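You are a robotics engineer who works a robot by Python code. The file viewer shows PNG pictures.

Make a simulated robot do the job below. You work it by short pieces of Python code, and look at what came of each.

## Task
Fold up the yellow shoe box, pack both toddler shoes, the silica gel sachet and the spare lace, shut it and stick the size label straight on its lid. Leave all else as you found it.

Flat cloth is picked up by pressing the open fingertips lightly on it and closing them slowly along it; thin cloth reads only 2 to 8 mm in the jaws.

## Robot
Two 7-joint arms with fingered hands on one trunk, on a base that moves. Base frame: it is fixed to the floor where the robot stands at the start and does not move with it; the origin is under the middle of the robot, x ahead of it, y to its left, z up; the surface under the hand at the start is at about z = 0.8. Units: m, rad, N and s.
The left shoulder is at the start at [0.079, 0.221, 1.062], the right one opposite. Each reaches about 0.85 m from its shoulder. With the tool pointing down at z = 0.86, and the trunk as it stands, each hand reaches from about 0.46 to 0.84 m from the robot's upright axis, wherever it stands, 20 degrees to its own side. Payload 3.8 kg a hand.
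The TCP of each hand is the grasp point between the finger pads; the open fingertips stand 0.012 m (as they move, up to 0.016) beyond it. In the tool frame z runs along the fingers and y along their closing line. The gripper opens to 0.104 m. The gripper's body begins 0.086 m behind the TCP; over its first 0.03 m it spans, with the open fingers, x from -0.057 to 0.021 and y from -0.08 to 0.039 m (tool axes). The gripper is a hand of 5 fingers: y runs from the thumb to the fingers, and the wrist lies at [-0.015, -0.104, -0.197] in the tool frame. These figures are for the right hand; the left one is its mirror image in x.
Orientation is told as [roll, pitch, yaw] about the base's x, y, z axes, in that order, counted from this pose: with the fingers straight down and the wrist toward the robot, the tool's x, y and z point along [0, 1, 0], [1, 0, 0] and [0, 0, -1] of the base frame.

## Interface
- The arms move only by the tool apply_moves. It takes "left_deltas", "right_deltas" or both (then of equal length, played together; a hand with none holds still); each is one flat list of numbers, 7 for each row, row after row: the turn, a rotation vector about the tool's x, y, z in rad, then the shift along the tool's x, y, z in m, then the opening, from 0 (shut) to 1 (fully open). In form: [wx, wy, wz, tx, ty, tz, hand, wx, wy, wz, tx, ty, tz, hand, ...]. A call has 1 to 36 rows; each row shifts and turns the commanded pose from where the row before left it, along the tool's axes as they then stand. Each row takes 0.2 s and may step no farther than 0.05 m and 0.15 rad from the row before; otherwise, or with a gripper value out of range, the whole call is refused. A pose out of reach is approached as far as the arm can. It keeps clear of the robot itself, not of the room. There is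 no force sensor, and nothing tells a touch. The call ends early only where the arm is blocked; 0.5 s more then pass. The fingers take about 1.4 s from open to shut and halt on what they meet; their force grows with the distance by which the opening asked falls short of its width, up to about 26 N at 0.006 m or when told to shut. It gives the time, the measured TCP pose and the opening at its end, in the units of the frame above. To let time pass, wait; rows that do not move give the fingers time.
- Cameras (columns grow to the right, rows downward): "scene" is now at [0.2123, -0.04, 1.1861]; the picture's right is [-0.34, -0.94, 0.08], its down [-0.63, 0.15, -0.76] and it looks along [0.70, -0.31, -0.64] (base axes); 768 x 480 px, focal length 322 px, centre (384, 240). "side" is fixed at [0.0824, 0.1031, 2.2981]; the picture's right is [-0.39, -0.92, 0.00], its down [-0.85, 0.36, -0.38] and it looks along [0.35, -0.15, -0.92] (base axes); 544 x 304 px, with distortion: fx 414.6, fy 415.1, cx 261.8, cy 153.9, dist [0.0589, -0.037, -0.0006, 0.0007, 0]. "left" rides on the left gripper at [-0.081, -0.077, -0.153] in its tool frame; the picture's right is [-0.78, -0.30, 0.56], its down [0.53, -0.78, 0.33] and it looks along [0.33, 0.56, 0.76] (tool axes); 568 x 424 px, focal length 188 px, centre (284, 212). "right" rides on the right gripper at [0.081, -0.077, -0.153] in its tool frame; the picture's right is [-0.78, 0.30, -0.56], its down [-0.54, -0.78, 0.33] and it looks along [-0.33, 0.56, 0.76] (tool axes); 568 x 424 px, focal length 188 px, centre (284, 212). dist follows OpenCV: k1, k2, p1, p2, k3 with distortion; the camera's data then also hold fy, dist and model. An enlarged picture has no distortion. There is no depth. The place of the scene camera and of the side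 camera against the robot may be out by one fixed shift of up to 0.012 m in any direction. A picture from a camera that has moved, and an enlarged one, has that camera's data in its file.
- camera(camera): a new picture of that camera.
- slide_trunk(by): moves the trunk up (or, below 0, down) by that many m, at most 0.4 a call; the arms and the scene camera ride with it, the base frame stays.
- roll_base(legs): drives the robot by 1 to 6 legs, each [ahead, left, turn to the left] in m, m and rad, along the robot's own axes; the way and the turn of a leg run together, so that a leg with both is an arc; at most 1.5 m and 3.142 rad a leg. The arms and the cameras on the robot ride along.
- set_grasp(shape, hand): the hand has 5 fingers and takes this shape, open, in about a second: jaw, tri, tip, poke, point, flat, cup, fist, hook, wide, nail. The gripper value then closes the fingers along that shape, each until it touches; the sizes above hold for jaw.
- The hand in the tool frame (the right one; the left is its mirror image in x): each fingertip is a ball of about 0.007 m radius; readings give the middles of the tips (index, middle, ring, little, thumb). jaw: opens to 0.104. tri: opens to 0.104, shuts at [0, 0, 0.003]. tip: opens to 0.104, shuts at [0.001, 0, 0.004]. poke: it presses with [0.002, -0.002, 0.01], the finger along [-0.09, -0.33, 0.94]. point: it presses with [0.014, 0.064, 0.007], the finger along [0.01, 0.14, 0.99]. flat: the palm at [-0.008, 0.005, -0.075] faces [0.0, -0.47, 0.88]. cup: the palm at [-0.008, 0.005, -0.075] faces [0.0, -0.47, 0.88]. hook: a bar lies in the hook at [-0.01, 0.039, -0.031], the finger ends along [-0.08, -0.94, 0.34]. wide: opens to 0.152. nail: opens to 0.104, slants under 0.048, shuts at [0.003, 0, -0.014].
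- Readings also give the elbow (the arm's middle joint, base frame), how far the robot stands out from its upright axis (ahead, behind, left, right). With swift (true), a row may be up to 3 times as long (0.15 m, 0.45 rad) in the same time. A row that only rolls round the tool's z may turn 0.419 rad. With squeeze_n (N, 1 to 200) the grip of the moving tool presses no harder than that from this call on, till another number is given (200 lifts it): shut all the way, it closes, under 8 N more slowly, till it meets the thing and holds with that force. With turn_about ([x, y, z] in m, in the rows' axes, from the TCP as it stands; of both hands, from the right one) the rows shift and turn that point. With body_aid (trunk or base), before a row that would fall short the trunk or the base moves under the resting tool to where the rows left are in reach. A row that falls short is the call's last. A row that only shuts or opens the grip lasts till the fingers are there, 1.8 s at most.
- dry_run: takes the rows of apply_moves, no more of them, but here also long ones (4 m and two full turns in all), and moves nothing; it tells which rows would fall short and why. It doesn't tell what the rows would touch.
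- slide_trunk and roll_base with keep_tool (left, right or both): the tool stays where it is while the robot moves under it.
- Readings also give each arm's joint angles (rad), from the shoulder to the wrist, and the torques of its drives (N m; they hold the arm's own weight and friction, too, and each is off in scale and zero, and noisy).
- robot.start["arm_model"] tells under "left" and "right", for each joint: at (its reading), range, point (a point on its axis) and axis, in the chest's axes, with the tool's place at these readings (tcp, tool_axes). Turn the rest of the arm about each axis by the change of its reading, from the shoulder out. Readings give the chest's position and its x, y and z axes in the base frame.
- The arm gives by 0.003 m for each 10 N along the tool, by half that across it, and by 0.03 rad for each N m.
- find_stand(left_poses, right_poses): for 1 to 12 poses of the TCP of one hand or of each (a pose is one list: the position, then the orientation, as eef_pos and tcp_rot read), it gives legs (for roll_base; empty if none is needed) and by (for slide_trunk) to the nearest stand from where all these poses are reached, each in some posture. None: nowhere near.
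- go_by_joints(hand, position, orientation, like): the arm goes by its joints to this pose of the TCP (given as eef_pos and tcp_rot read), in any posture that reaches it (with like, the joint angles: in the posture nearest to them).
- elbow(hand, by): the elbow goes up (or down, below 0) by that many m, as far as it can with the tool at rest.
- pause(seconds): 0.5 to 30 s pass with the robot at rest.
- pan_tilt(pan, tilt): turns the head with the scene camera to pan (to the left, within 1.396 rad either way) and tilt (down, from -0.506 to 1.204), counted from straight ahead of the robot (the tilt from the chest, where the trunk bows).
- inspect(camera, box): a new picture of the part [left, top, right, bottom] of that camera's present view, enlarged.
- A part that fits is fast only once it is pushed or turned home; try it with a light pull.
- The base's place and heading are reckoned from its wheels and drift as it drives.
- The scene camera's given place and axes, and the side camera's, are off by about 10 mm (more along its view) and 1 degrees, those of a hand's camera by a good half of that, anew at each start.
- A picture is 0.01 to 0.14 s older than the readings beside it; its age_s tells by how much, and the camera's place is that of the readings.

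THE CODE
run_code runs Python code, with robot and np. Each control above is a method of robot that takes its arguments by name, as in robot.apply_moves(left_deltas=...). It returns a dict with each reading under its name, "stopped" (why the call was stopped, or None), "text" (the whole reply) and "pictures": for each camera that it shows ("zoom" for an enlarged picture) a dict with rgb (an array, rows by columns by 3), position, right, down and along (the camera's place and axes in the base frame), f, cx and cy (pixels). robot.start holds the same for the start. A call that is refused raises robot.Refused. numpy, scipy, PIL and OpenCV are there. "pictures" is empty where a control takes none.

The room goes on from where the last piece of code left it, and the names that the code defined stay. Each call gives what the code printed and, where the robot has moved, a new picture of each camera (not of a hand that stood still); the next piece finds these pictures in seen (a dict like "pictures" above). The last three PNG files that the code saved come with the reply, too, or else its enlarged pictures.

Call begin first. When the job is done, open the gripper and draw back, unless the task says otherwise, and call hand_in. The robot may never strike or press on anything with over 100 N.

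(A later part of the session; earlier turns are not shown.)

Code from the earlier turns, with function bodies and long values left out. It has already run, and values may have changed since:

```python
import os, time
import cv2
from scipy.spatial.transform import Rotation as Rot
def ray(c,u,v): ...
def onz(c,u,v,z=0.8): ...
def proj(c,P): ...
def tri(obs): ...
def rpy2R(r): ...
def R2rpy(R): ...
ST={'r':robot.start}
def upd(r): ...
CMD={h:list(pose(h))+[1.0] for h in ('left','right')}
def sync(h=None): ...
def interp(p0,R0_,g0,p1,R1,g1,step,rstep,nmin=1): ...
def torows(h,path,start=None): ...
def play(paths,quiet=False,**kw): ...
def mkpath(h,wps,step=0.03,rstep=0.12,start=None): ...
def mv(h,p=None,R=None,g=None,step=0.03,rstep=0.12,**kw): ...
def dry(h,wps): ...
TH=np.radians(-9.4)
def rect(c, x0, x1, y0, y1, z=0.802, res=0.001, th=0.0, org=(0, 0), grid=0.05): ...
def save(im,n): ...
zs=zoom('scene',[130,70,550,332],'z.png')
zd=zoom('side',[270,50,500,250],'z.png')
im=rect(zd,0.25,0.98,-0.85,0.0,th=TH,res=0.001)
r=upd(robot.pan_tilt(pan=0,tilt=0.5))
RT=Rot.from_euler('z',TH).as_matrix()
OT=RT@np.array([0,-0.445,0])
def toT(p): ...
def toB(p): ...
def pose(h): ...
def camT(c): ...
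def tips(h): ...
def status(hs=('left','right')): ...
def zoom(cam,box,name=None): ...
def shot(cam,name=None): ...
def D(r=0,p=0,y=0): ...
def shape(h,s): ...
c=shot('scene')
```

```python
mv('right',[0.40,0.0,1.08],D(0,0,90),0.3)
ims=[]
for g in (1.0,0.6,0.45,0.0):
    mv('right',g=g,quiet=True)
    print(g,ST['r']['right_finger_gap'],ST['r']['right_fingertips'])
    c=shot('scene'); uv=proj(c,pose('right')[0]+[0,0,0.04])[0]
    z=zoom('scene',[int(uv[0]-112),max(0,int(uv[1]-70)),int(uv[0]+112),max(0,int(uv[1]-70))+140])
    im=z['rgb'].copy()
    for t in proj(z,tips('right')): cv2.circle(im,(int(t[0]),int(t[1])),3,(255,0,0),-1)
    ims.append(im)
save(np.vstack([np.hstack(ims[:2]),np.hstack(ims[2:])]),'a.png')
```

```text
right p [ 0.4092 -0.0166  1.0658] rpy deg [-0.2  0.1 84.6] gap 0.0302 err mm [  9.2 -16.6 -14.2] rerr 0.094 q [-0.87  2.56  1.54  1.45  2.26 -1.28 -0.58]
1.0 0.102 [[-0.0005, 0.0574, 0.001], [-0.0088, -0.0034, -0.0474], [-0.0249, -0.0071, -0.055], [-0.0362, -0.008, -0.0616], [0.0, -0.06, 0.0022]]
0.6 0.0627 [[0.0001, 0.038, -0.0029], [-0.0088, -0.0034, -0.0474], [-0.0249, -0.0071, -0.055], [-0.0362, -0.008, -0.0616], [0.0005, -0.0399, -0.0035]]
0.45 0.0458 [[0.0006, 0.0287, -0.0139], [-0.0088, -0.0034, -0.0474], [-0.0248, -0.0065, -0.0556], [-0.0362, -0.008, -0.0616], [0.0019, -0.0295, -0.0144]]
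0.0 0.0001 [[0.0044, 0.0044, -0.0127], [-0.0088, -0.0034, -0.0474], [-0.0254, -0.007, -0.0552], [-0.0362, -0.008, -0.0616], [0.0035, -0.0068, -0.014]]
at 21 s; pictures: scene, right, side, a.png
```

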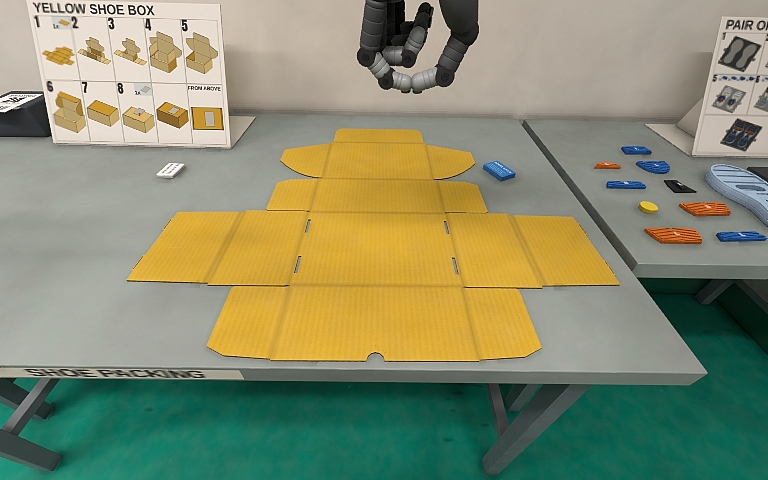

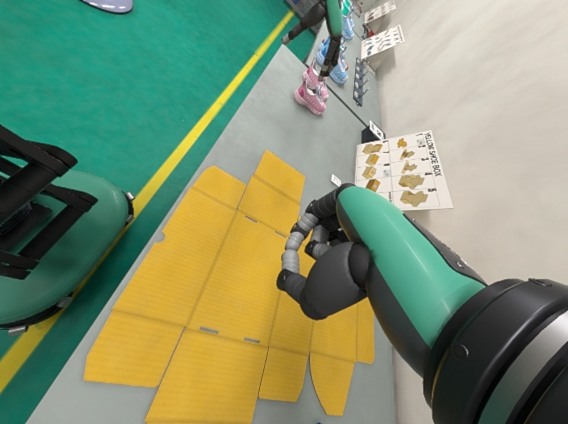

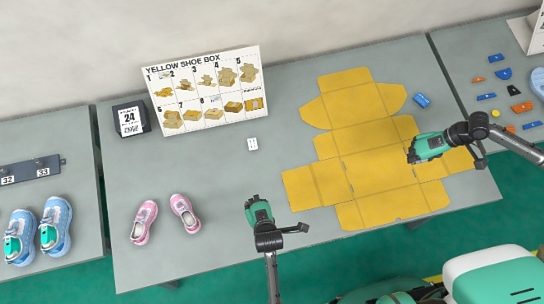

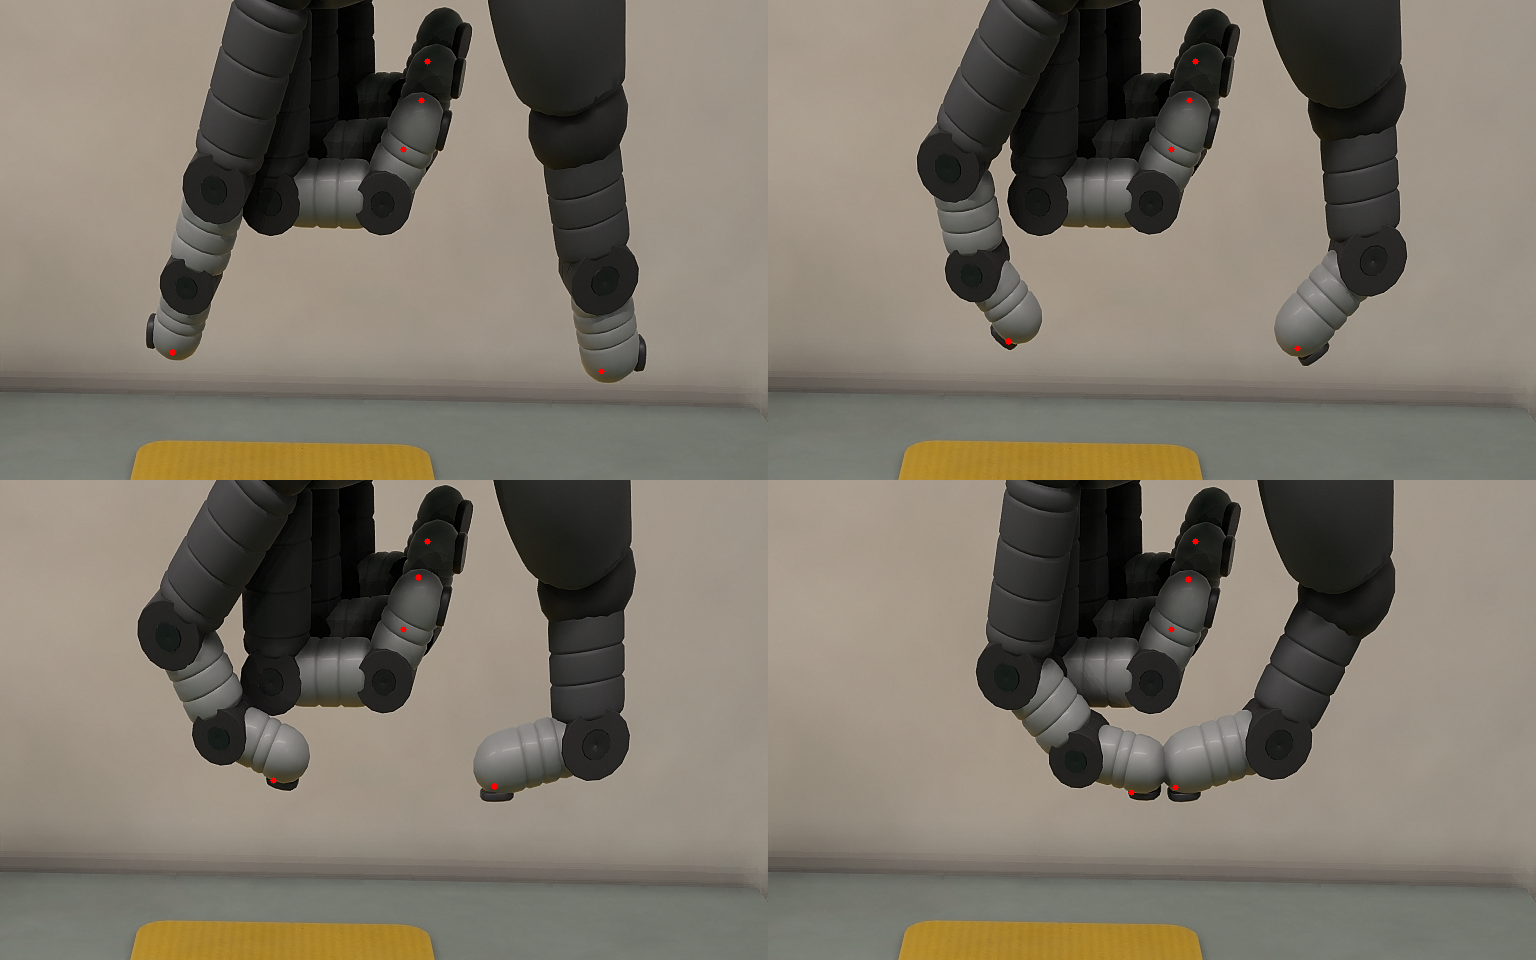

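```python
print(ST['r']['text'])
sync('right')
r=mv('right',[0.50,-0.1,1.0],D(0,0,45),0.45)
print(r['text'])
r=robot.dry_run(right_deltas=torows('right',mkpath('right',[([0.3,0.1,1.1],D(0,0,100))],0.3,0.5)))
print(r)
```

```text
time: 21.3
left_eef_pos: [0.3648, -0.0118, 1.0111]
left_tcp_rot: [0.0, 0.0, -0.165]
left_finger_gap: 0.1038
left_shape: jaw
left_fingertips: [[-0.0059, 0.058, 0.0031], [0.011, 0.0593, 0.0041], [0.0282, 0.0597, 0.0001], [0.0432, 0.0576, -0.0188], [-0.0004, -0.0594, 0.0021]]
left_joint angles: [0.469, 1.297, 0.457, 1.794, 1.332, -1.641, 0.098]
left_joint torques: [5.92, 19.45, 4.88, 1.16, -0.01, 0.5, -0.05]
left_elbow: [0.0139, 0.0654, 0.9995]
right_eef_pos: [0.3272, -0.5218, 1.0641]
right_tcp_rot: [-0.002, 0.002, 1.313]
right_finger_gap: 0.0001
right_shape: nail
right_fingertips: [[0.0044, 0.0044, -0.0127], [-0.0088, -0.0034, -0.0474], [-0.0254, -0.007, -0.0552], [-0.0362, -0.008, -0.0616], [0.0035, -0.0068, -0.014]]
right_joint angles: [-0.895, 2.56, 1.573, 1.449, 2.243, -1.293, -0.565]
right_joint torques: [13.65, 0.62, 5.53, -2.35, 0.47, 0.63, 0.05]
right_elbow: [0.0655, -0.8181, 1.1633]
right joints allow a turn about the tool's z of: [1.222, 0.0]
trunk travel left (down, up): [-0.146, 0.31]
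robot x, y, heading: [-0.1869, -0.4153, -0.173]
stands out: [0.591, 0.362, 0.567, 0.423]
chest position: [-0.1468, -0.4215, 1.0684]
chest axes: [[0.9556, -0.1593, -0.2479], [0.1644, 0.9864, -0.0001], [0.2446, -0.0407, 0.9688]]
head pan, tilt: [0.0, 0.499]
right p [ 0.502  -0.0997  1.0027] rpy deg [ 0.1 -0.3 45.1] gap 0.0444 err mm [2.  0.3 2.7] rerr 0.006 q [-0.85  2.43  1.31  1.49  1.95 -1.01 -0.06]
time: 23.0
left_eef_pos: [0.3648, -0.0119, 1.0111]
left_tcp_rot: [0.0, 0.0, -0.165]
left_finger_gap: 0.1038
left_shape: jaw
left_fingertips: [[-0.0059, 0.058, 0.0031], [0.011, 0.0593, 0.0041], [0.0282, 0.0597, 0.0001], [0.0432, 0.0576, -0.0188], [-0.0004, -0.0594, 0.0021]]
left_joint angles: [0.469, 1.297, 0.457, 1.794, 1.332, -1.641, 0.098]
left_joint torques: [5.91, 19.99, 4.88, 1.14, 0.0, 0.48, -0.06]
left_elbow: [0.0139, 0.0654, 0.9995]
right_eef_pos: [0.4063, -0.6194, 1.0027]
right_tcp_rot: [0.001, -0.006, 0.623]
right_finger_gap: 0.0444
right_shape: nail
right_fingertips: [[0.0006, 0.0302, -0.0137], [-0.0088, -0.0034, -0.0474], [-0.0254, -0.007, -0.0552], [-0.0362, -0.008, -0.0616], [-0.0004, -0.0309, -0.0136]]
right_joint angles: [-0.852, 2.428, 1.314, 1.487, 1.95, -1.009, -0.056]
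right_joint torques: [14.14, 2.08, 5.58, -2.35, 0.08, 0.82, 0.01]
right_elbow: [0.0404, -0.85, 1.1596]
right joints allow a turn about the tool's z of: [1.047, -0.524]
trunk travel left (down, up): [-0.146, 0.31]
robot x, y, heading: [-0.1869, -0.4153, -0.173]
stands out: [0.68, 0.362, 0.567, 0.465]
chest position: [-0.1468, -0.4216, 1.0684]
chest axes: [[0.9556, -0.1593, -0.2479], [0.1644, 0.9864, -0.0001], [0.2445, -0.0407, 0.9688]]
head pan, tilt: [0.0, 0.499]
{'stopped': None, 'text': 'right hand would fall short: row 2 (row 2: joint 2 at its end (1 is at the shoulder); short by 0.122 m and 0.401 rad; another posture of the arm reaches the last pose; with body_aid the robot looks for a place from which the rows are in reach)\nright fingertips at the last pose, as now bent (base frame): [[0.239, -0.359, 1.116], [0.249, -0.393, 1.149], [0.265, -0.396, 1.157], [0.276, -0.397, 1.164], [0.241, -0.42, 1.116]]', 'right hand would fall short': 'row 2 (row 2: joint 2 at its end (1 is at the shoulder); short by 0.122 m and 0.401 rad; another posture of the arm reaches the last pose; with body_aid the robot looks for a place from which the rows are in reach)', 'right fingertips at the last pose, as now bent (base frame)': [[0.239, -0.359, 1.116], [0.249, -0.393, 1.149], [0.265, -0.396, 1.157], [0.276, -0.397, 1.164], [0.241, -0.42, 1.116]], 'pictures': {}}
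at 23 s; pictures: scene, right, side
```

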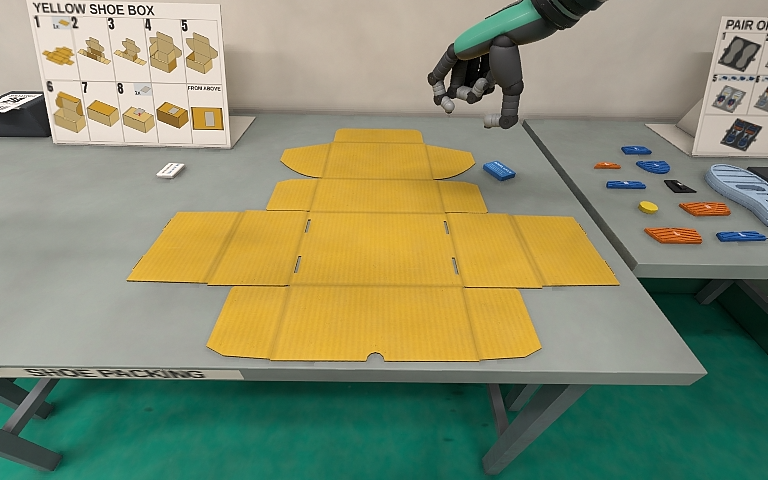

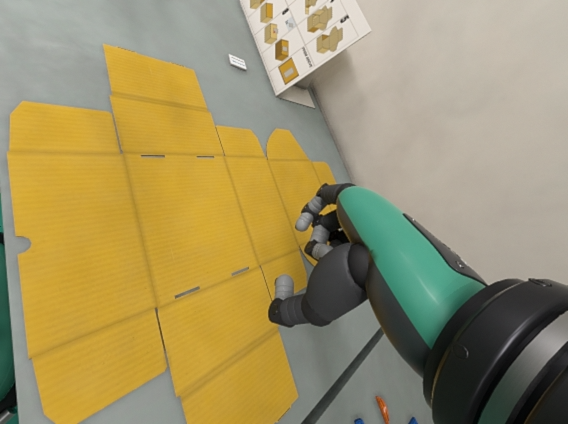

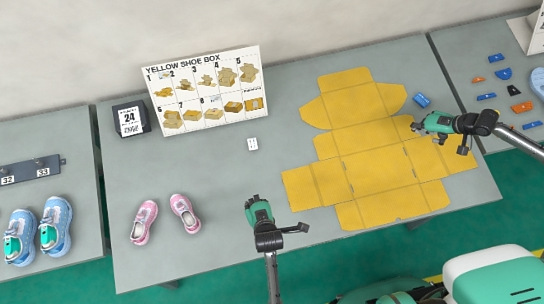

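```python
AM=robot.start['arm_model']
def chest():
    r=ST['r']; return toT(r['chest position']),RT.T@np.array(r['chest axes']).T
def fk(h,q,ch=None,full=False):
    m=AM[h]; R=np.eye(3); t=np.zeros(3); pts=[];axs=[]
    for i in range(7):
        a=np.array(m['axis'][i]);a=a/np.linalg.norm(a); p=np.array(m['point'][i])
        pts.append(R@p+t);axs.append(R@a)
        Ri=cv2.Rodrigues(a*(q[i]-m['at'][i]))[0]
        t=t+R@(p-Ri@p); R=R@Ri
    cp,cR=ch if ch is not None else chest()
    P=cp+cR@(R@np.array(m['tcp'])+t); Q=cR@R@np.array(m['tool_axes']).T
    if full: return P,Q,cp+np.array(pts)@cR.T,np.array(axs)@cR.T
    return P,Q
for h in ('left','right'):
    P,Q=fk(h,ST['r'][h+'_joint angles']); print(P-pose(h)[0],np.abs(Q-pose(h)[1]).max())
def ik(h,p,R,q0=None,ch=None,it=80):
    m=AM[h]; lo,hi=np.array(m['range']).T; lo=lo+0.03;hi=hi-0.03
    q=np.array(ST['r'][h+'_joint angles'] if q0 is None else q0,float); ch=ch if ch is not None else chest()
    for k in range(it):
        P,Q,pts,axs=fk(h,q,ch,True)
        e=np.r_[np.array(p)-P,0.3*cv2.Rodrigues(R@Q.T)[0][:,0]]
        if np.linalg.norm(e)<3e-4: break
        J=np.vstack([np.cross(axs,P-pts).T,0.3*axs.T])
        free=np.ones(7,bool)
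        for _ in range(3):
            Jf=J*free; dq=Jf.T@np.linalg.solve(Jf@Jf.T+2e-4*np.eye(6),e)
            bad=((q<=lo+1e-6)&(dq<0))|((q>=hi-1e-6)&(dq>0))
            if not bad.any(): break
            free&=~bad
        dq*=min(1,0.3/(np.abs(dq).max()+1e-9)); q=np.clip(q+dq,lo,hi)
    return q,float(np.linalg.norm(e))
mv('right',[0.50,-0.02,1.03],D(0,0,80))
ims=[];CAL=[]
for s,g in (('jaw',1),('jaw',0),('tip',0.3),('poke',1),('point',1),('flat',1),('hook',1),('wide',1),('fist',1)):
    if s!=ST['r']['right_shape']: shape('right',s)
    mv('right',g=g,quiet=True)
    print(s,g,ST['r']['right_finger_gap'],ST['r']['right_fingertips'])
    c=shot('scene'); uv=proj(c,pose('right')[0]+[0,0,0.05])[0]
    z=zoom('scene',[int(uv[0]-112),max(0,int(uv[1]-70)),int(uv[0]+112),max(0,int(uv[1]-70))+140])
    im=z['rgb'].copy()
    for t in proj(z,tips('right')): cv2.circle(im,(int(t[0]),int(t[1])),3,(255,0,0),-1)
    cv2.putText(im,s,(10,30),0,1,(255,0,0),2)
    ims.append(cv2.resize(im,(576,360),interpolation=cv2.INTER_AREA))
save(np.vstack([np.hstack(ims[:3]),np.hstack(ims[3:6]),np.hstack(ims[6:])]),'a.png')
```

```text
[-0.0009 -0.0008  0.0017] 0.0010470080160278723
[-0.0006 -0.0009 -0.0006] 0.0018499891651155842
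right p [ 0.5008 -0.0596  1.0168] rpy deg [ 0.1  0.  62.6] gap 0.0469 err mm [  0.8 -39.6 -13.2] rerr 0.304 q [-0.95  2.56  1.51  1.3   2.06 -1.18 -0.38]
jaw 1 0.1027 [[0.0052, 0.0571, 0.0026], [-0.0111, 0.059, 0.0037], [-0.028, 0.0601, -0.0005], [-0.0427, 0.0576, -0.0191], [0.0001, -0.0606, 0.0]]
jaw 0 0.0203 [[0.0059, 0.0525, 0.0042], [-0.0104, 0.0024, 0.0046], [-0.027, 0.0172, 0.0009], [-0.0435, 0.0418, -0.0116], [-0.0001, -0.0041, 0.0035]]
tip 0.3 0.029 [[0.0003, 0.0219, 0.004], [-0.0086, -0.0036, -0.0475], [-0.025, -0.0067, -0.0558], [-0.0366, -0.0074, -0.0623], [-0.0006, -0.0221, 0.0027]]
poke 1 0.0 [[0.0024, 0.0005, 0.0028], [-0.0088, -0.0037, -0.0468], [-0.0244, -0.0068, -0.0556], [-0.0369, -0.0089, -0.0614], [0.0056, -0.0032, -0.041]]
point 1 0.0 [[0.0126, 0.0588, 0.0038], [-0.0094, -0.0077, -0.0564], [-0.025, -0.0086, -0.0634], [-0.0373, -0.01, -0.0676], [0.0181, 0.0306, -0.0263]]
flat 1 0.0 [[0.0114, 0.0935, -0.02], [-0.0116, 0.1056, -0.02], [-0.0326, 0.0985, -0.0232], [-0.0542, 0.0756, -0.0353], [0.039, 0.0569, -0.0476]]
hook 1 0.0399 [[0.0088, 0.033, -0.0156], [-0.0103, 0.0362, -0.0113], [-0.029, 0.0312, -0.0155], [-0.0463, 0.0211, -0.0313], [0.0487, 0.0494, -0.0419]]
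wide 1 0.1518 [[0.0052, 0.082, -0.0141], [-0.0102, 0.083, -0.0129], [-0.0282, 0.0834, -0.0167], [-0.0452, 0.0767, -0.0386], [0.001, -0.0842, -0.0159]]
fist 1 0.0 [[0.0058, -0.0049, -0.0584], [-0.0104, -0.0069, -0.0568], [-0.0253, -0.0104, -0.0616], [-0.0362, -0.0089, -0.0672], [0.0192, 0.0177, -0.0186]]
at 46 s; pictures: scene, right, side, a.png
```

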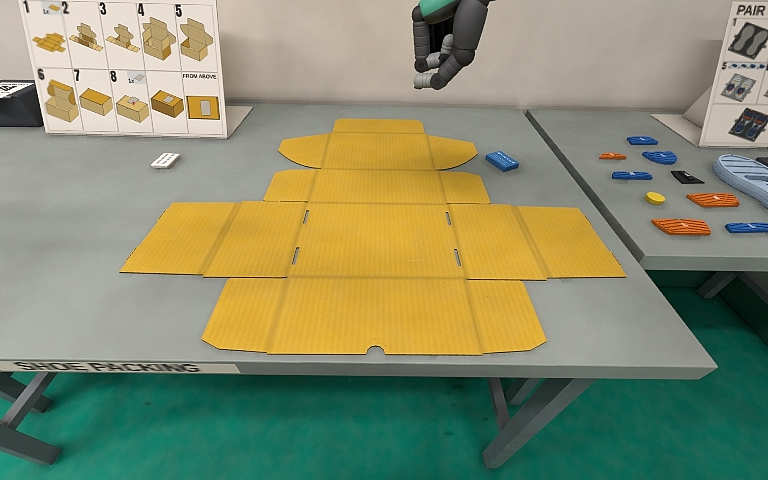

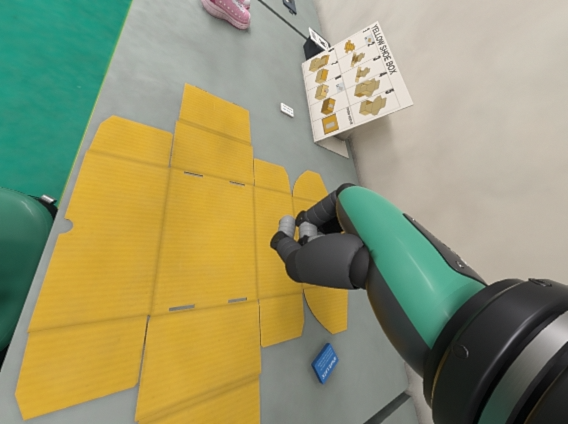

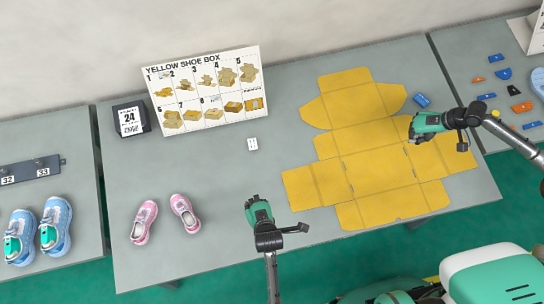

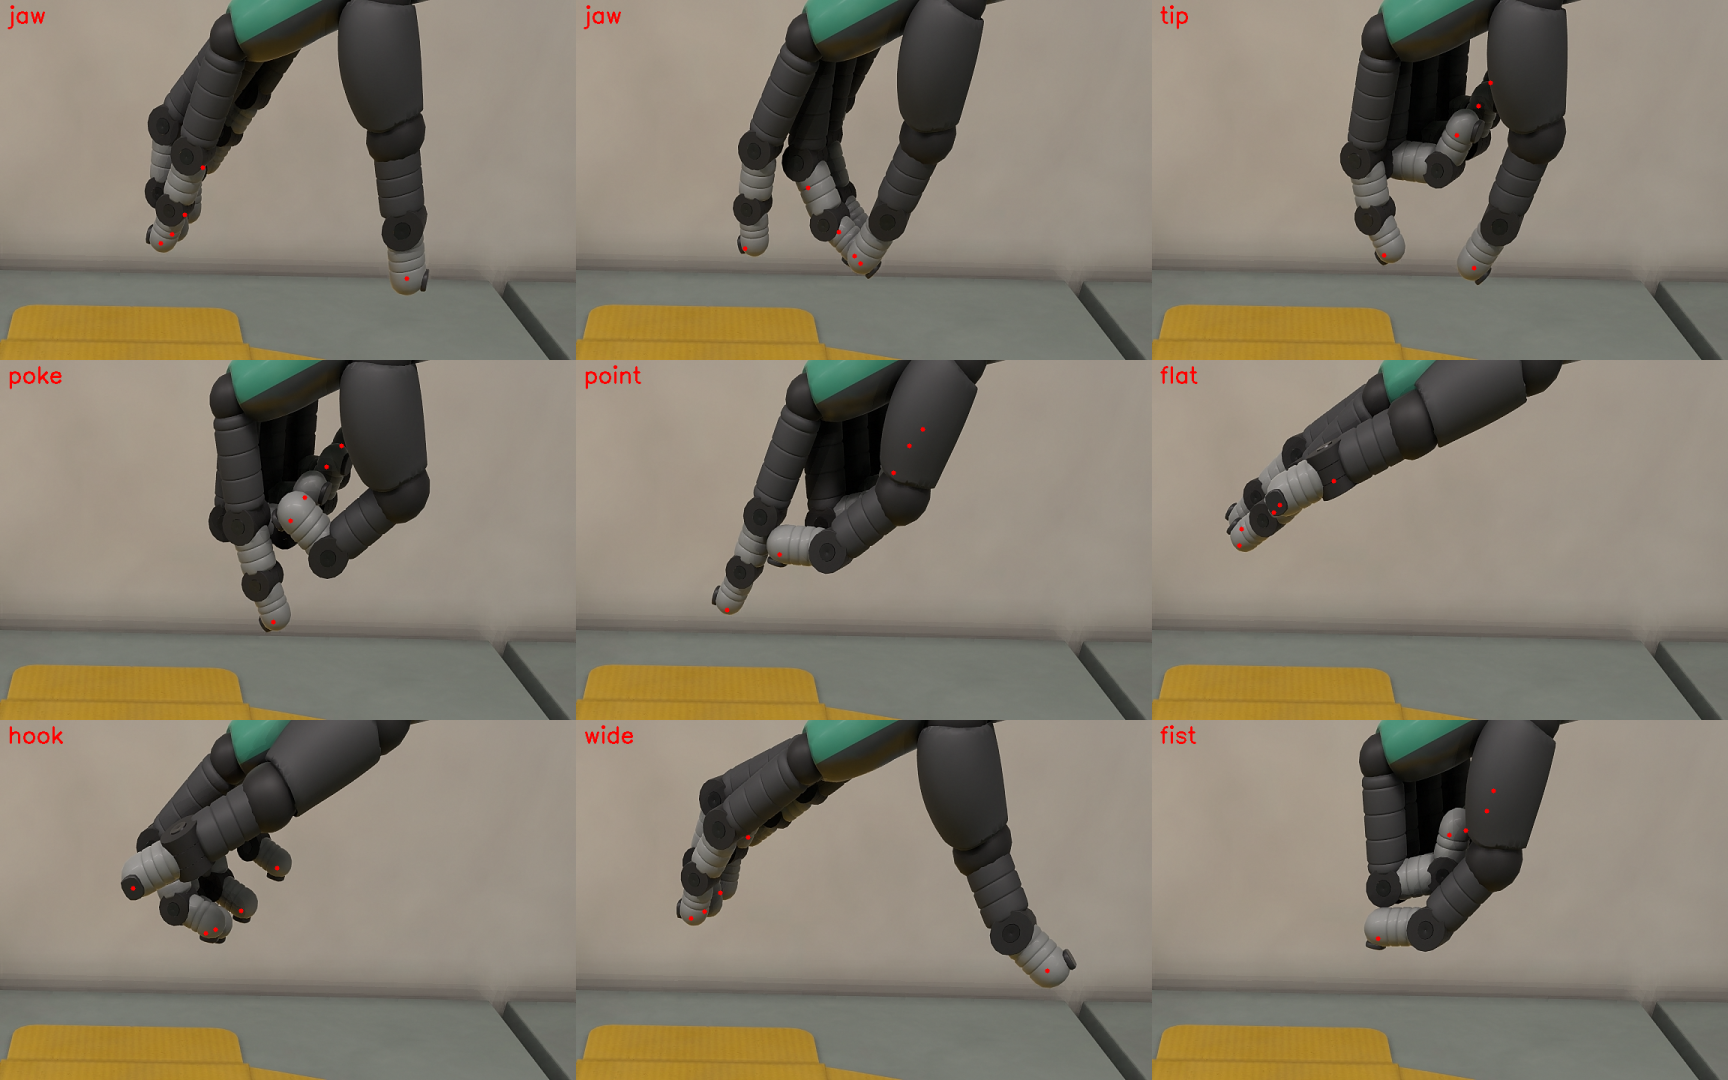

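```python
STD=set(robot.start.keys())
def play(paths,quiet=False,**kw):
    n=max(len(v) for v in paths.values())
    paths={h:list(v)+[v[-1]]*(n-len(v)) for h,v in paths.items()}
    for i in range(0,n,36):
        a={h+'_deltas':torows(h,v[i:i+36]) for h,v in paths.items()}
        r=upd(robot.apply_moves(**a,**kw))
        for h,v in paths.items(): CMD[h]=[np.array(v[i:i+36][-1][0]),v[i:i+36][-1][1],v[i:i+36][-1][2]]
        ex={k:v for k,v in r.items() if k not in STD and 'joints allow' not in k}
        if ex: print('EXTRA',ex)
        if r['stopped'] or any('short' in k for k in ex):
            print('STOPPED',r['stopped']); status(paths.keys())
            for h in paths: sync(h)
            r['bad']=True
            return r
    if not quiet: status(paths.keys())
    return r
sync()
shape('right','jaw')
r=upd(robot.slide_trunk(by=0.17)); sync(); print(r['text']); print(chest())
status()
```

```text
time: 49.7
left_eef_pos: [0.3645, -0.0112, 1.1803]
left_tcp_rot: [-0.002, 0.005, -0.165]
left_finger_gap: 0.1038
left_shape: jaw
left_fingertips: [[-0.0059, 0.058, 0.0031], [0.011, 0.0593, 0.0041], [0.0282, 0.0597, 0.0001], [0.0432, 0.0576, -0.0188], [-0.0004, -0.0594, 0.0021]]
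left_joint angles: [0.789, 1.26, -0.075, 1.623, 1.264, -1.599, 0.073]
left_joint torques: [8.09, 15.91, 5.04, 1.45, 0.05, 0.41, -0.05]
left_elbow: [0.0016, 0.058, 1.1835]
right_eef_pos: [0.3524, -0.5693, 1.3111]
right_tcp_rot: [-0.177, -0.091, 0.938]
right_finger_gap: 0.0965
right_shape: jaw
right_fingertips: [[0.0054, 0.0543, 0.0044], [-0.0109, 0.0598, 0.0042], [-0.0267, 0.0594, 0.0007], [-0.0424, 0.0548, -0.0176], [-0.0004, -0.06, 0.0011]]
right_joint angles: [-0.969, 2.564, 1.557, 1.29, 2.026, -1.206, -0.372]
right_joint torques: [14.5, 1.6, 5.43, -2.88, 0.27, 0.78, 0.05]
right_elbow: [0.0015, -0.8069, 1.3621]
trunk travel left (down, up): [-0.307, 0.149]
robot x, y, heading: [-0.1868, -0.4154, -0.173]
stands out: [0.627, 0.362, 0.561, 0.423]
chest position: [-0.1991, -0.4126, 1.2319]
chest axes: [[0.9844, -0.1641, -0.0639], [0.1644, 0.9864, -0.0002], [0.063, -0.0103, 0.998]]
head pan, tilt: [0.0, 0.499]
the right hand was carried 0.06 m aside
(array([-0.129 ,  0.0054,  1.2319]), array([[ 0.998 ,  0.0011,  0.0638],
       [-0.0011,  1.    ,  0.0001],
       [-0.0639, -0.0002,  0.998 ]]))
left p [0.3614 0.4935 1.1803] rpy deg [-0.1  0.3 -0.1] gap 0.1038 err mm [0. 0. 0.] rerr 0.0 q [ 0.79  1.26 -0.08  1.62  1.26 -1.6   0.07]
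right p [ 0.4406 -0.0591  1.3111] rpy deg [-10.1  -5.2  63.1] gap 0.0965 err mm [0. 0. 0.] rerr 0.0 q [-0.97  2.56  1.56  1.29  2.03 -1.21 -0.37]
at 50 s; pictures: scene, right, left, side
```

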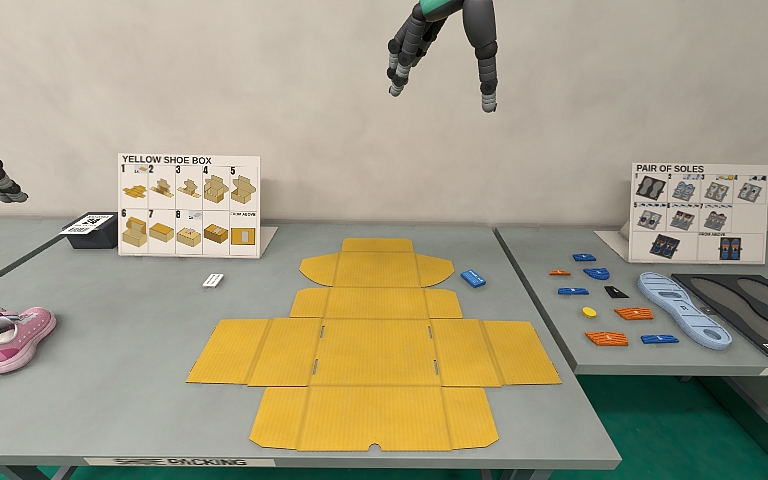

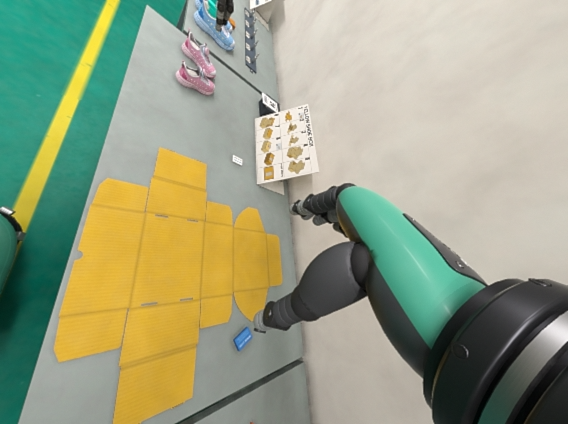

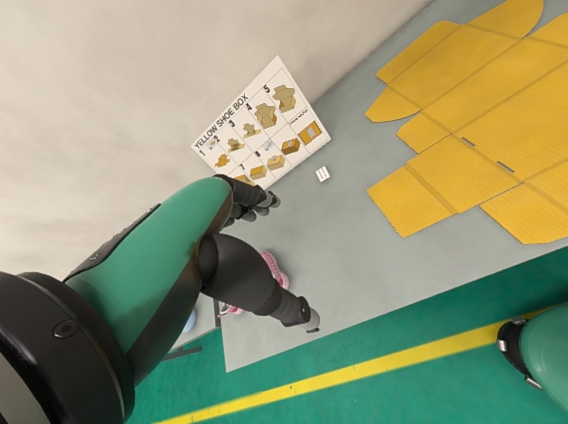

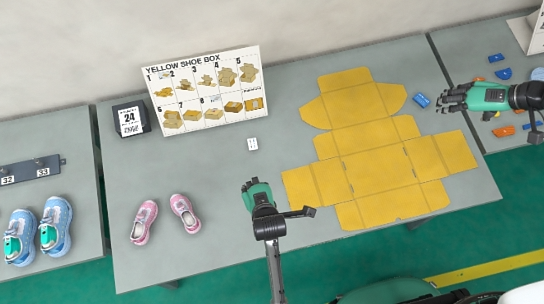

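```python
r=play({'right':mkpath('right',[([0.45,-0.22,1.02],D(0,0,20),1)]),'left':mkpath('left',[([0.45,0.22,1.02],D(0,0,-20),1)])})
r=upd(robot.pan_tilt(pan=0,tilt=0.75))
rng=np.random.default_rng(0)
def reach(h,p,R,ch=None,n=3):
    q,e=ik(h,p,R,ch=ch,it=40)
    if e<2e-3: return q
    for s in ([0.8,1.2,0,1.6,1.2,-1.5,0],[0.3,1.9,0.4,2.0,1.7,-1.2,0.5],[0.5,0.5,0,1.2,0,0,0])[:n]:
        q,e=ik(h,p,R,q0=s,ch=ch,it=40)
        if e<2e-3: return q
    return None
t=time.time()
for z in (0.81,0.93):
  for x in (0.3,0.4,0.5,0.6,0.7):
    s=''
    for y in (0.15,0.0,-0.15,-0.3):
        s+=' | '+''.join('#' if reach('right',[x,y,z],D(0,0,yw)) is not None else '.' for yw in (-90,-60,-30,0,30,60,90,120,150))
    print(z,x,s)
print(time.time()-t)
```

```text
right p [ 0.452  -0.2222  1.018 ] rpy deg [-0.1 -0.4 20.2] gap 0.0965 err mm [ 2.  -2.2 -2. ] rerr 0.008 q [-0.93  2.26  0.76  1.71  1.6  -0.59  0.46]
left p [0.4492 0.2192 1.02  ] rpy deg [  0.3  -0.2 -20.1] gap 0.1038 err mm [-0.8 -0.8  0. ] rerr 0.006 q [ 0.84  0.73 -0.54  1.73  0.89 -1.39  0.19]
0.81 0.3  | ..######. | ######### | ######### | #########
0.81 0.4  | ...####.. | ########. | ########. | ########.
0.81 0.5  | ......... | ..####... | .#####... | ######...
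0.81 0.6  | ......... | ......... | ......... | .........
0.81 0.7  | ......... | ......... | ......... | .........
0.93 0.3  | .######## | ######### | ######### | #########
0.93 0.4  | ..#####.. | ######### | ######### | #########
0.93 0.5  | ...###... | .######.. | #######.. | ######...
0.93 0.6  | ......... | ......... | ..###.... | ..##.....
0.93 0.7  | ......... | ......... | ......... | .........
8.711960077285767
at 56 s; pictures: scene, right, left, side
```

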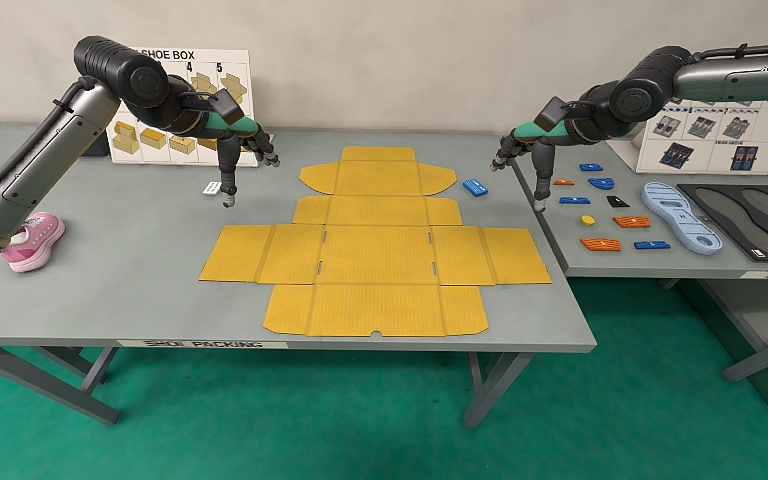

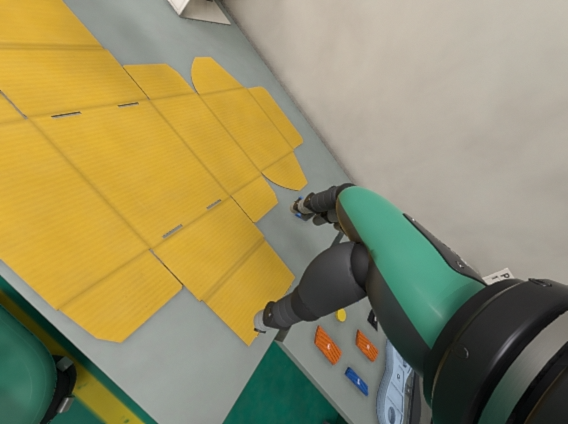

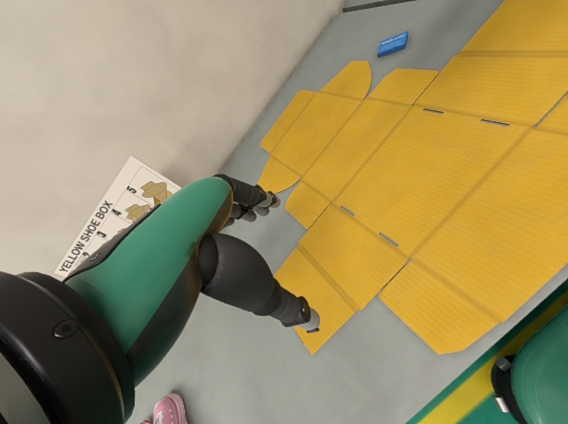

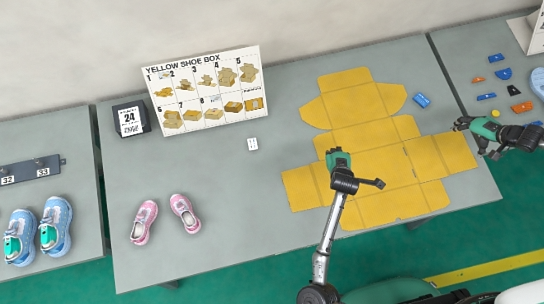

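```python
r=upd(robot.pan_tilt(pan=0,tilt=1.2))
c=camT(r['pictures']['scene'])
save(rect(c,-0.1,0.9,-0.7,0.9,z=0.0,res=0.002,grid=0.1),'a.png')
```

```text
Traceback (most recent call last):
  File "code16", line 3, in <module>
    c=camT(r['pictures']['scene'])
           ~~~~~~~~~~~~~^^^^^^^^^
KeyError: 'scene'
at 60 s; pictures: scene, side
```

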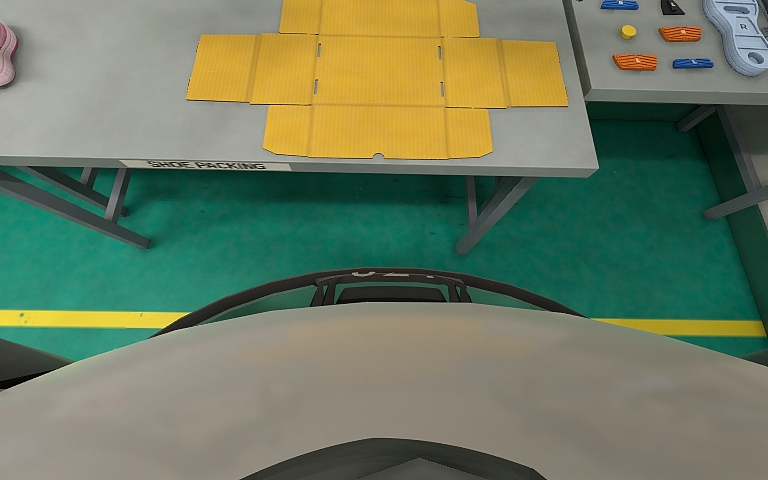

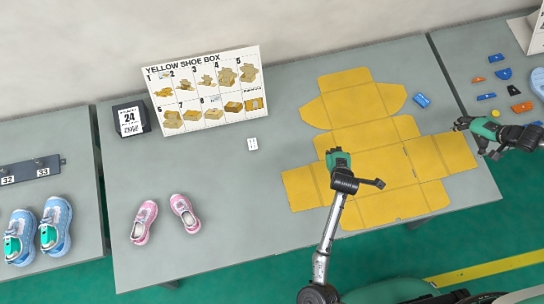

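```python
c=shot('scene'); print(onz(c,462,252,0.0),onz(c,146,246,0),onz(c,525,178,0.75))
cl=shot('left'); cr=shot('right')
save(np.hstack([rect(cl,-0.3,0.6,-0.5,0.5,z=0.1,res=0.002,grid=0.1),rect(cr,-0.3,0.6,-0.5,0.5,z=0.1,res=0.002,grid=0.1)]),'a.png')
print(ST['r']['stands out'])
```

```text
[ 0.3361 -0.3242  0.    ] [ 0.3646  1.0142 -0.    ] [ 0.2761 -0.2693  0.75  ]
[0.648, 0.362, 0.485, 0.513]
at 62 s; pictures: a.png
```

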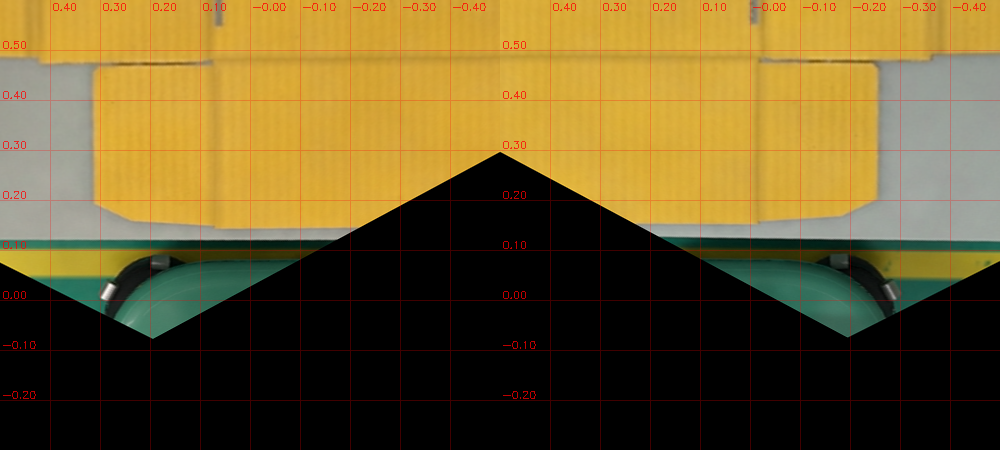

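```python
r=upd(robot.roll_base(legs=[[0.12,0,0]])); sync(); print(r['stopped'],toT(list(r['robot x, y, heading'][:2])+[0]),r['robot x, y, heading'])
VIEWS=[]
def grab(cam):
    c=shot(cam); c['name']=cam; VIEWS.append(c)
for (x,y,z,ro,pi,yw) in [(0.50,0.2,1.05,0,0,10),(0.45,0.22,0.95,0,0,50),(0.55,0.28,1.0,0,10,80),(0.58,0.2,1.08,-15,-15,30),(0.45,0.25,0.95,15,15,20),(0.52,0.32,0.92,0,0,-15),(0.52,0.3,1.05,0,0,30)]:
    r=play({'right':mkpath('right',[([x,-y,z],D(ro,pi,yw),1)]),'left':mkpath('left',[([x,y+0.02,z],D(-ro,pi,-yw),1)])})
    robot.pause(seconds=0.6)
    grab('left');grab('right')
for pan,tilt in [(0,0.9),(0.5,0.9),(-0.5,0.9),(0,0.6),(0.3,1.15),(-0.3,0.7),(0,0.95)]:
    upd(robot.pan_tilt(pan=pan,tilt=tilt)); robot.pause(seconds=0.5); grab('scene')
print(len(VIEWS))
```

```text
None [-0.0027  0.0036  0.    ] [-0.0747, -0.435, -0.169]
right p [ 0.4972 -0.2015  1.0499] rpy deg [ 0.3 -0.1  9.7] gap 0.0965 err mm [-2.8 -1.5 -0.1] rerr 0.007 q [-0.69  2.17  0.67  2.06  1.33 -0.78  0.98]
left p [0.4988 0.2201 1.0516] rpy deg [ -0.1  -0.2 -10. ] gap 0.1038 err mm [-1.2  0.1  1.6] rerr 0.004 q [ 0.74  0.85 -0.46  2.06  0.85 -1.55  0.52]
right p [ 0.4468 -0.2195  0.9504] rpy deg [-0.1 -0.1 49.9] gap 0.0965 err mm [-3.2  0.5  0.4] rerr 0.003 q [-0.91  1.96  0.63  2.    1.82 -0.51 -0.31]
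left p [0.4517 0.2393 0.951 ] rpy deg [  0.2  -0.2 -50.4] gap 0.1038 err mm [ 1.7 -0.7  1. ] rerr 0.009 q [ 0.38  1.04 -0.34  1.99  1.32 -1.17 -0.36]
right p [ 0.5494 -0.2805  0.999 ] rpy deg [-0.1 10.  79.9] gap 0.0965 err mm [-0.6 -0.5 -1. ] rerr 0.002 q [-1.17  2.33  0.92  1.22  2.41 -1.12 -1.29]
left p [0.5481 0.2991 1.0004] rpy deg [ -0.2   9.6 -80.2] gap 0.1038 err mm [-1.9 -0.9  0.4] rerr 0.007 q [ 1.05  0.71 -0.6   1.21  1.39 -1.7  -1.12]
right p [ 0.5777 -0.202   1.0809] rpy deg [-15.  -15.2  30. ] gap 0.0965 err mm [-2.3 -2.   0.9] rerr 0.003 q [-0.64  2.33  0.52  1.93  0.97 -0.4   0.98]
left p [0.5787 0.2179 1.0809] rpy deg [ 14.8 -15.1 -30.2] gap 0.1038 err mm [-1.3 -2.1  0.9] rerr 0.006 q [ 0.77  0.79 -0.46  1.93  0.77 -1.23  0.06]
right p [ 0.4462 -0.2509  0.9493] rpy deg [15.1 15.  20.1] gap 0.0965 err mm [-3.8 -0.9 -0.7] rerr 0.002 q [-0.78  2.11  0.45  1.87  2.01 -0.61  0.2 ]
left p [0.4497 0.2682 0.9499] rpy deg [-15.1  14.7 -20.3] gap 0.1038 err mm [-0.3 -1.8 -0.1] rerr 0.007 q [ 0.46  0.96 -0.32  1.86  1.24 -1.44  0.22]
right p [ 0.5195 -0.3224  0.92  ] rpy deg [  0.1   0.2 -14.8] gap 0.0965 err mm [-0.5 -2.4  0. ] rerr 0.005 q [-0.83  2.27  0.34  1.88  0.91 -0.61  1.62]
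left p [0.5199 0.3378 0.9217] rpy deg [-0.2 -0.1 14.9] gap 0.1038 err mm [-0.1 -2.2  1.7] rerr 0.005 q [ 0.4   0.93 -0.37  1.88  0.57 -1.3   0.76]
right p [ 0.5176 -0.3002  1.0509] rpy deg [-0.1 -0.2 30. ] gap 0.0965 err mm [-2.4 -0.2  0.9] rerr 0.004 q [-0.56  2.05  0.45  1.79  2.01 -0.63 -0.17]
left p [0.5184 0.3184 1.0504] rpy deg [ -0.1  -0.1 -30.3] gap 0.1038 err mm [-1.6 -1.6  0.4] rerr 0.006 q [ 0.69  1.01 -0.3   1.78  1.26 -1.38 -0.14]
21
at 103 s; pictures: scene, right, left, side
```

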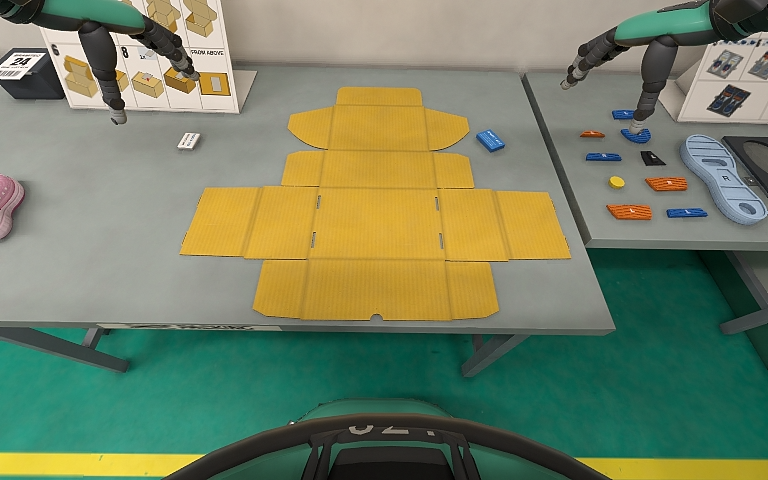

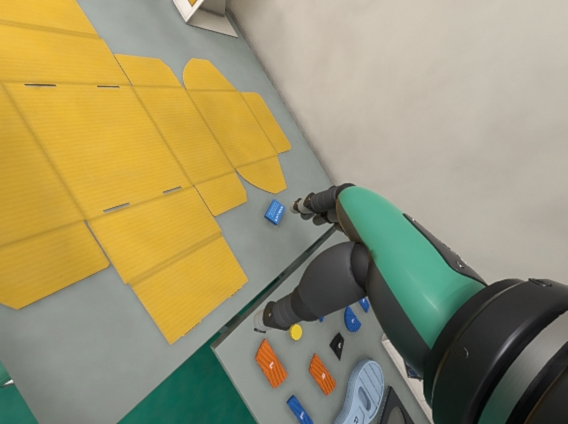

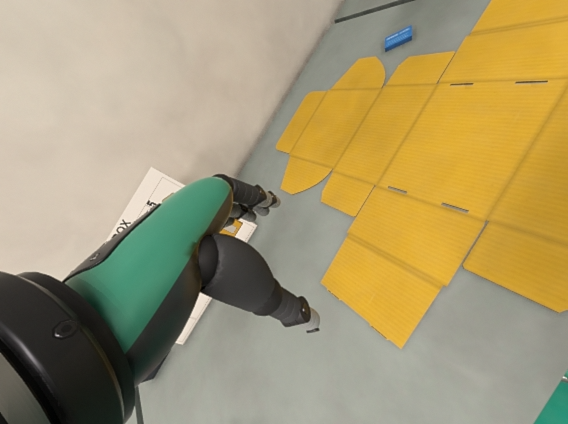

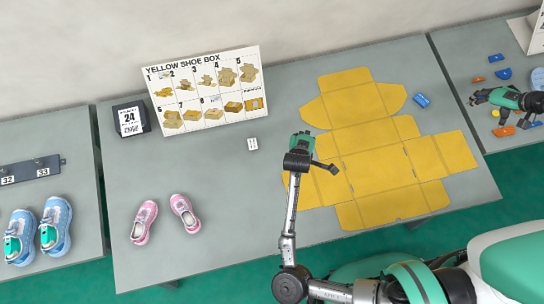

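```python
from scipy.optimize import least_squares
from scipy.ndimage import map_coordinates
def corr(c,x,sh=np.zeros(3)):
    B=np.array([c['right'],c['down'],c['along']]).T
    U,_,Vt=np.linalg.svd(B);B=U@Vt
    d=dict(c); d['position']=np.array(c['position'])+B@x[:3]+sh; B2=B@cv2.Rodrigues(np.array(x[3:6],float))[0]
    d['right'],d['down'],d['along']=B2.T; return d
def yel(rgb):
    f=rgb.astype(float); return (f[...,0]+f[...,1])/2-f[...,2]
names=['uF','vE','vS','a2','vW','vT','uT']; g0=np.array([0.2025,0.21,0.369,0.089,0.225,0.113,0.458])
def edges(g):
    uF,vE,vS,a2,vW,vT,uT=g; E=[]
    for s in (1,-1):
        E+=[(-uF,s*v,-1,0) for v in np.linspace(0.025,0.115,6)]
        E+=[(u,s*vE,0,s) for u in np.r_[np.linspace(-0.17,-0.11,5),np.linspace(0.11,0.17,5)]]
        E+=[(u,s*vS,0,s) for u in (-0.075,-0.02,-0.01,0,0.01,0.02,0.075)]
        E+=[(t*a2,s*v,t,0) for v in (0.225,0.235) for t in (1,-1)]
        E+=[(u,s*vW,0,s) for u in (0.295,0.305,0.315)]
        E+=[(u,s*vT,0,s) for u in (0.39,0.41,0.425)]
        E+=[(uT,s*v,1,0) for v in (0.01,0.04,0.07)]
    return np.array(E)
def b2w(bp,uv,z=None):
    c_,s_=np.cos(bp[2]),np.sin(bp[2]); uv=np.atleast_2d(uv)
    return np.stack([bp[0]+c_*uv[:,0]-s_*uv[:,1],bp[1]+s_*uv[:,0]+c_*uv[:,1],np.full(len(uv),bp[3] if z is None else z)],1)
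def findedges(c,bp,g,rad):
    E=edges(g); Y=yel(c['rgb']); G=c['rgb'].astype(float).mean(2); out=[]
    ts=np.linspace(-rad,rad,81)
    for i,(u,v,nu,nv) in enumerate(E):
        W=b2w(bp,np.stack([u+nu*ts,v+nv*ts],1))
        if ((W-c['position'])@c['along']).min()<0.05: continue
        px=proj(c,W)
        if px.min()<3 or px[:,0].max()>Y.shape[1]-3 or px[:,1].max()>Y.shape[0]-3: continue
        y=map_coordinates(Y,[px[:,1]-0.5,px[:,0]-0.5],order=1); gr=map_coordinates(G,[px[:,1]-0.5,px[:,0]-0.5],order=1)
        if y[:5].mean()<80 or y[-5:].mean()>25 or gr[-5:].mean()<95: continue
        m=(np.median(y[:10])+y[-5:].mean())/2; k=np.argmax(y<m)
        if k==0: continue
        f=(y[k-1]-m)/(y[k-1]-y[k]); out.append((i,px[k-1]*(1-f)+px[k]*f))
    return out
CI={'scene':0,'left':1,'right':2}
x=np.r_[0.493,0.012,0,0.802,g0,np.zeros(18),np.zeros(3)]
def camx(c,x): 
    k=CI[c['name']]; return corr(c,x[11+6*k:17+6*k],x[29:32] if k==0 else np.zeros(3))
for rad in (0.02,0.012,0.007,0.005):
    obs=[findedges(camx(c,x),x[:4],x[4:11],rad) for c in VIEWS]
    def res(x,prior=True):
        E=edges(x[4:11]); R_=[]
        for c,ob in zip(VIEWS,obs):
            if not ob: continue
            cc=camx(c,x); idx=[o[0] for o in ob]; px=np.array([o[1] for o in ob])
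            d=cc['along']+np.outer((px[:,0]-cc['cx'])/cc['f'],cc['right'])+np.outer((px[:,1]-cc['cy'])/cc['f'],cc['down'])
            W=cc['position']+d*((x[3]-cc['position'][2])/d[:,2])[:,None]
            P=b2w(x[:4],E[idx,:2]); N=b2w([0,0,x[2],0],E[idx,2:])
            w=np.abs(d[:,2])/np.linalg.norm(d,axis=1)
            R_.append(((W-P)*N).sum(1)*w*1000)
        R_=np.concatenate(R_)
        if not prior: return R_
        return np.r_[R_,x[11:29]/np.tile([0.005]*3+[0.01]*3,3),x[29:32]/0.005]
    s=least_squares(res,x,loss='soft_l1',x_scale=0.01); x=s.x
    print(rad,sum(map(len,obs)),res(x,False).std())
print(x[:4],dict(zip(names,x[4:11].round(4)))); print(x[11:29].reshape(3,6),x[29:])
XC=x.copy()
```

```text
0.02 990 0.642076937339385
0.012 1011 0.40765916661114554
0.007 1044 0.342744111138733
0.005 934 0.299163693132816
[ 0.4859  0.0119 -0.0009  0.8012] {'uF': np.float64(0.2016), 'vE': np.float64(0.2075), 'vS': np.float64(0.3636), 'a2': np.float64(0.0881), 'vW': np.float64(0.2231), 'vT': np.float64(0.1125), 'uT': np.float64(0.4516)}
[[-0.0014  0.0016  0.001   0.0058  0.017  -0.0118]
 [-0.0017 -0.0014  0.0089  0.0027  0.0065  0.0056]
 [-0.0005 -0.0048  0.0012  0.0008 -0.0042 -0.0044]] [-0.0021  0.0038 -0.0057]
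at 103 s; pictures: none, as the robot has not moved
```

```python
def fix(c,cam):
    c=camT(c); c['name']=cam
    if cam in CI: return camx(c,XC)
    return c
def zoom(cam,box,name=None):
    z=fix(robot.inspect(camera=cam,box=[int(b) for b in box])['pictures']['zoom'],cam)
    if name: save(z['rgb'],name)
    return z
def shot(cam,name=None):
    z=fix(robot.camera(camera=cam)['pictures'][cam],cam)
    if name: save(z['rgb'],name)
    return z
SZ={'scene':(768,480),'left':(568,424),'right':(568,424),'side':(544,304)}
def look(cam,P,size=0.2,name=None):
    c=shot(cam); uv=proj(c,P)[0]; d=(np.array(P)-c['position'])@c['along']
    W,H=SZ[cam]; hw=min(max(size/2*c['f']/d,W/12),W/2); hh=hw*H/W
    u=np.clip(uv[0],hw,W-hw); v=np.clip(uv[1],hh,H-hh)
    return zoom(cam,[u-hw,v-hh,u+hw,v+hh],name)
BP=XC[:4].copy()
z=look('scene',[0.45,0.2,0.8],0.55); save(rect(z,-0.21,0.11,0.0,0.38,z=0.8012,res=0.0004,org=BP[:2],th=BP[2],grid=0.02),'a.png')
z=look('scene',[0.74,0.12,0.8],0.5); save(rect(z,0.08,0.47,0.0,0.26,z=0.8012,res=0.0004,org=BP[:2],th=BP[2],grid=0.02),'b.png')
```

```text
at 107 s; pictures: a.png, b.png
```

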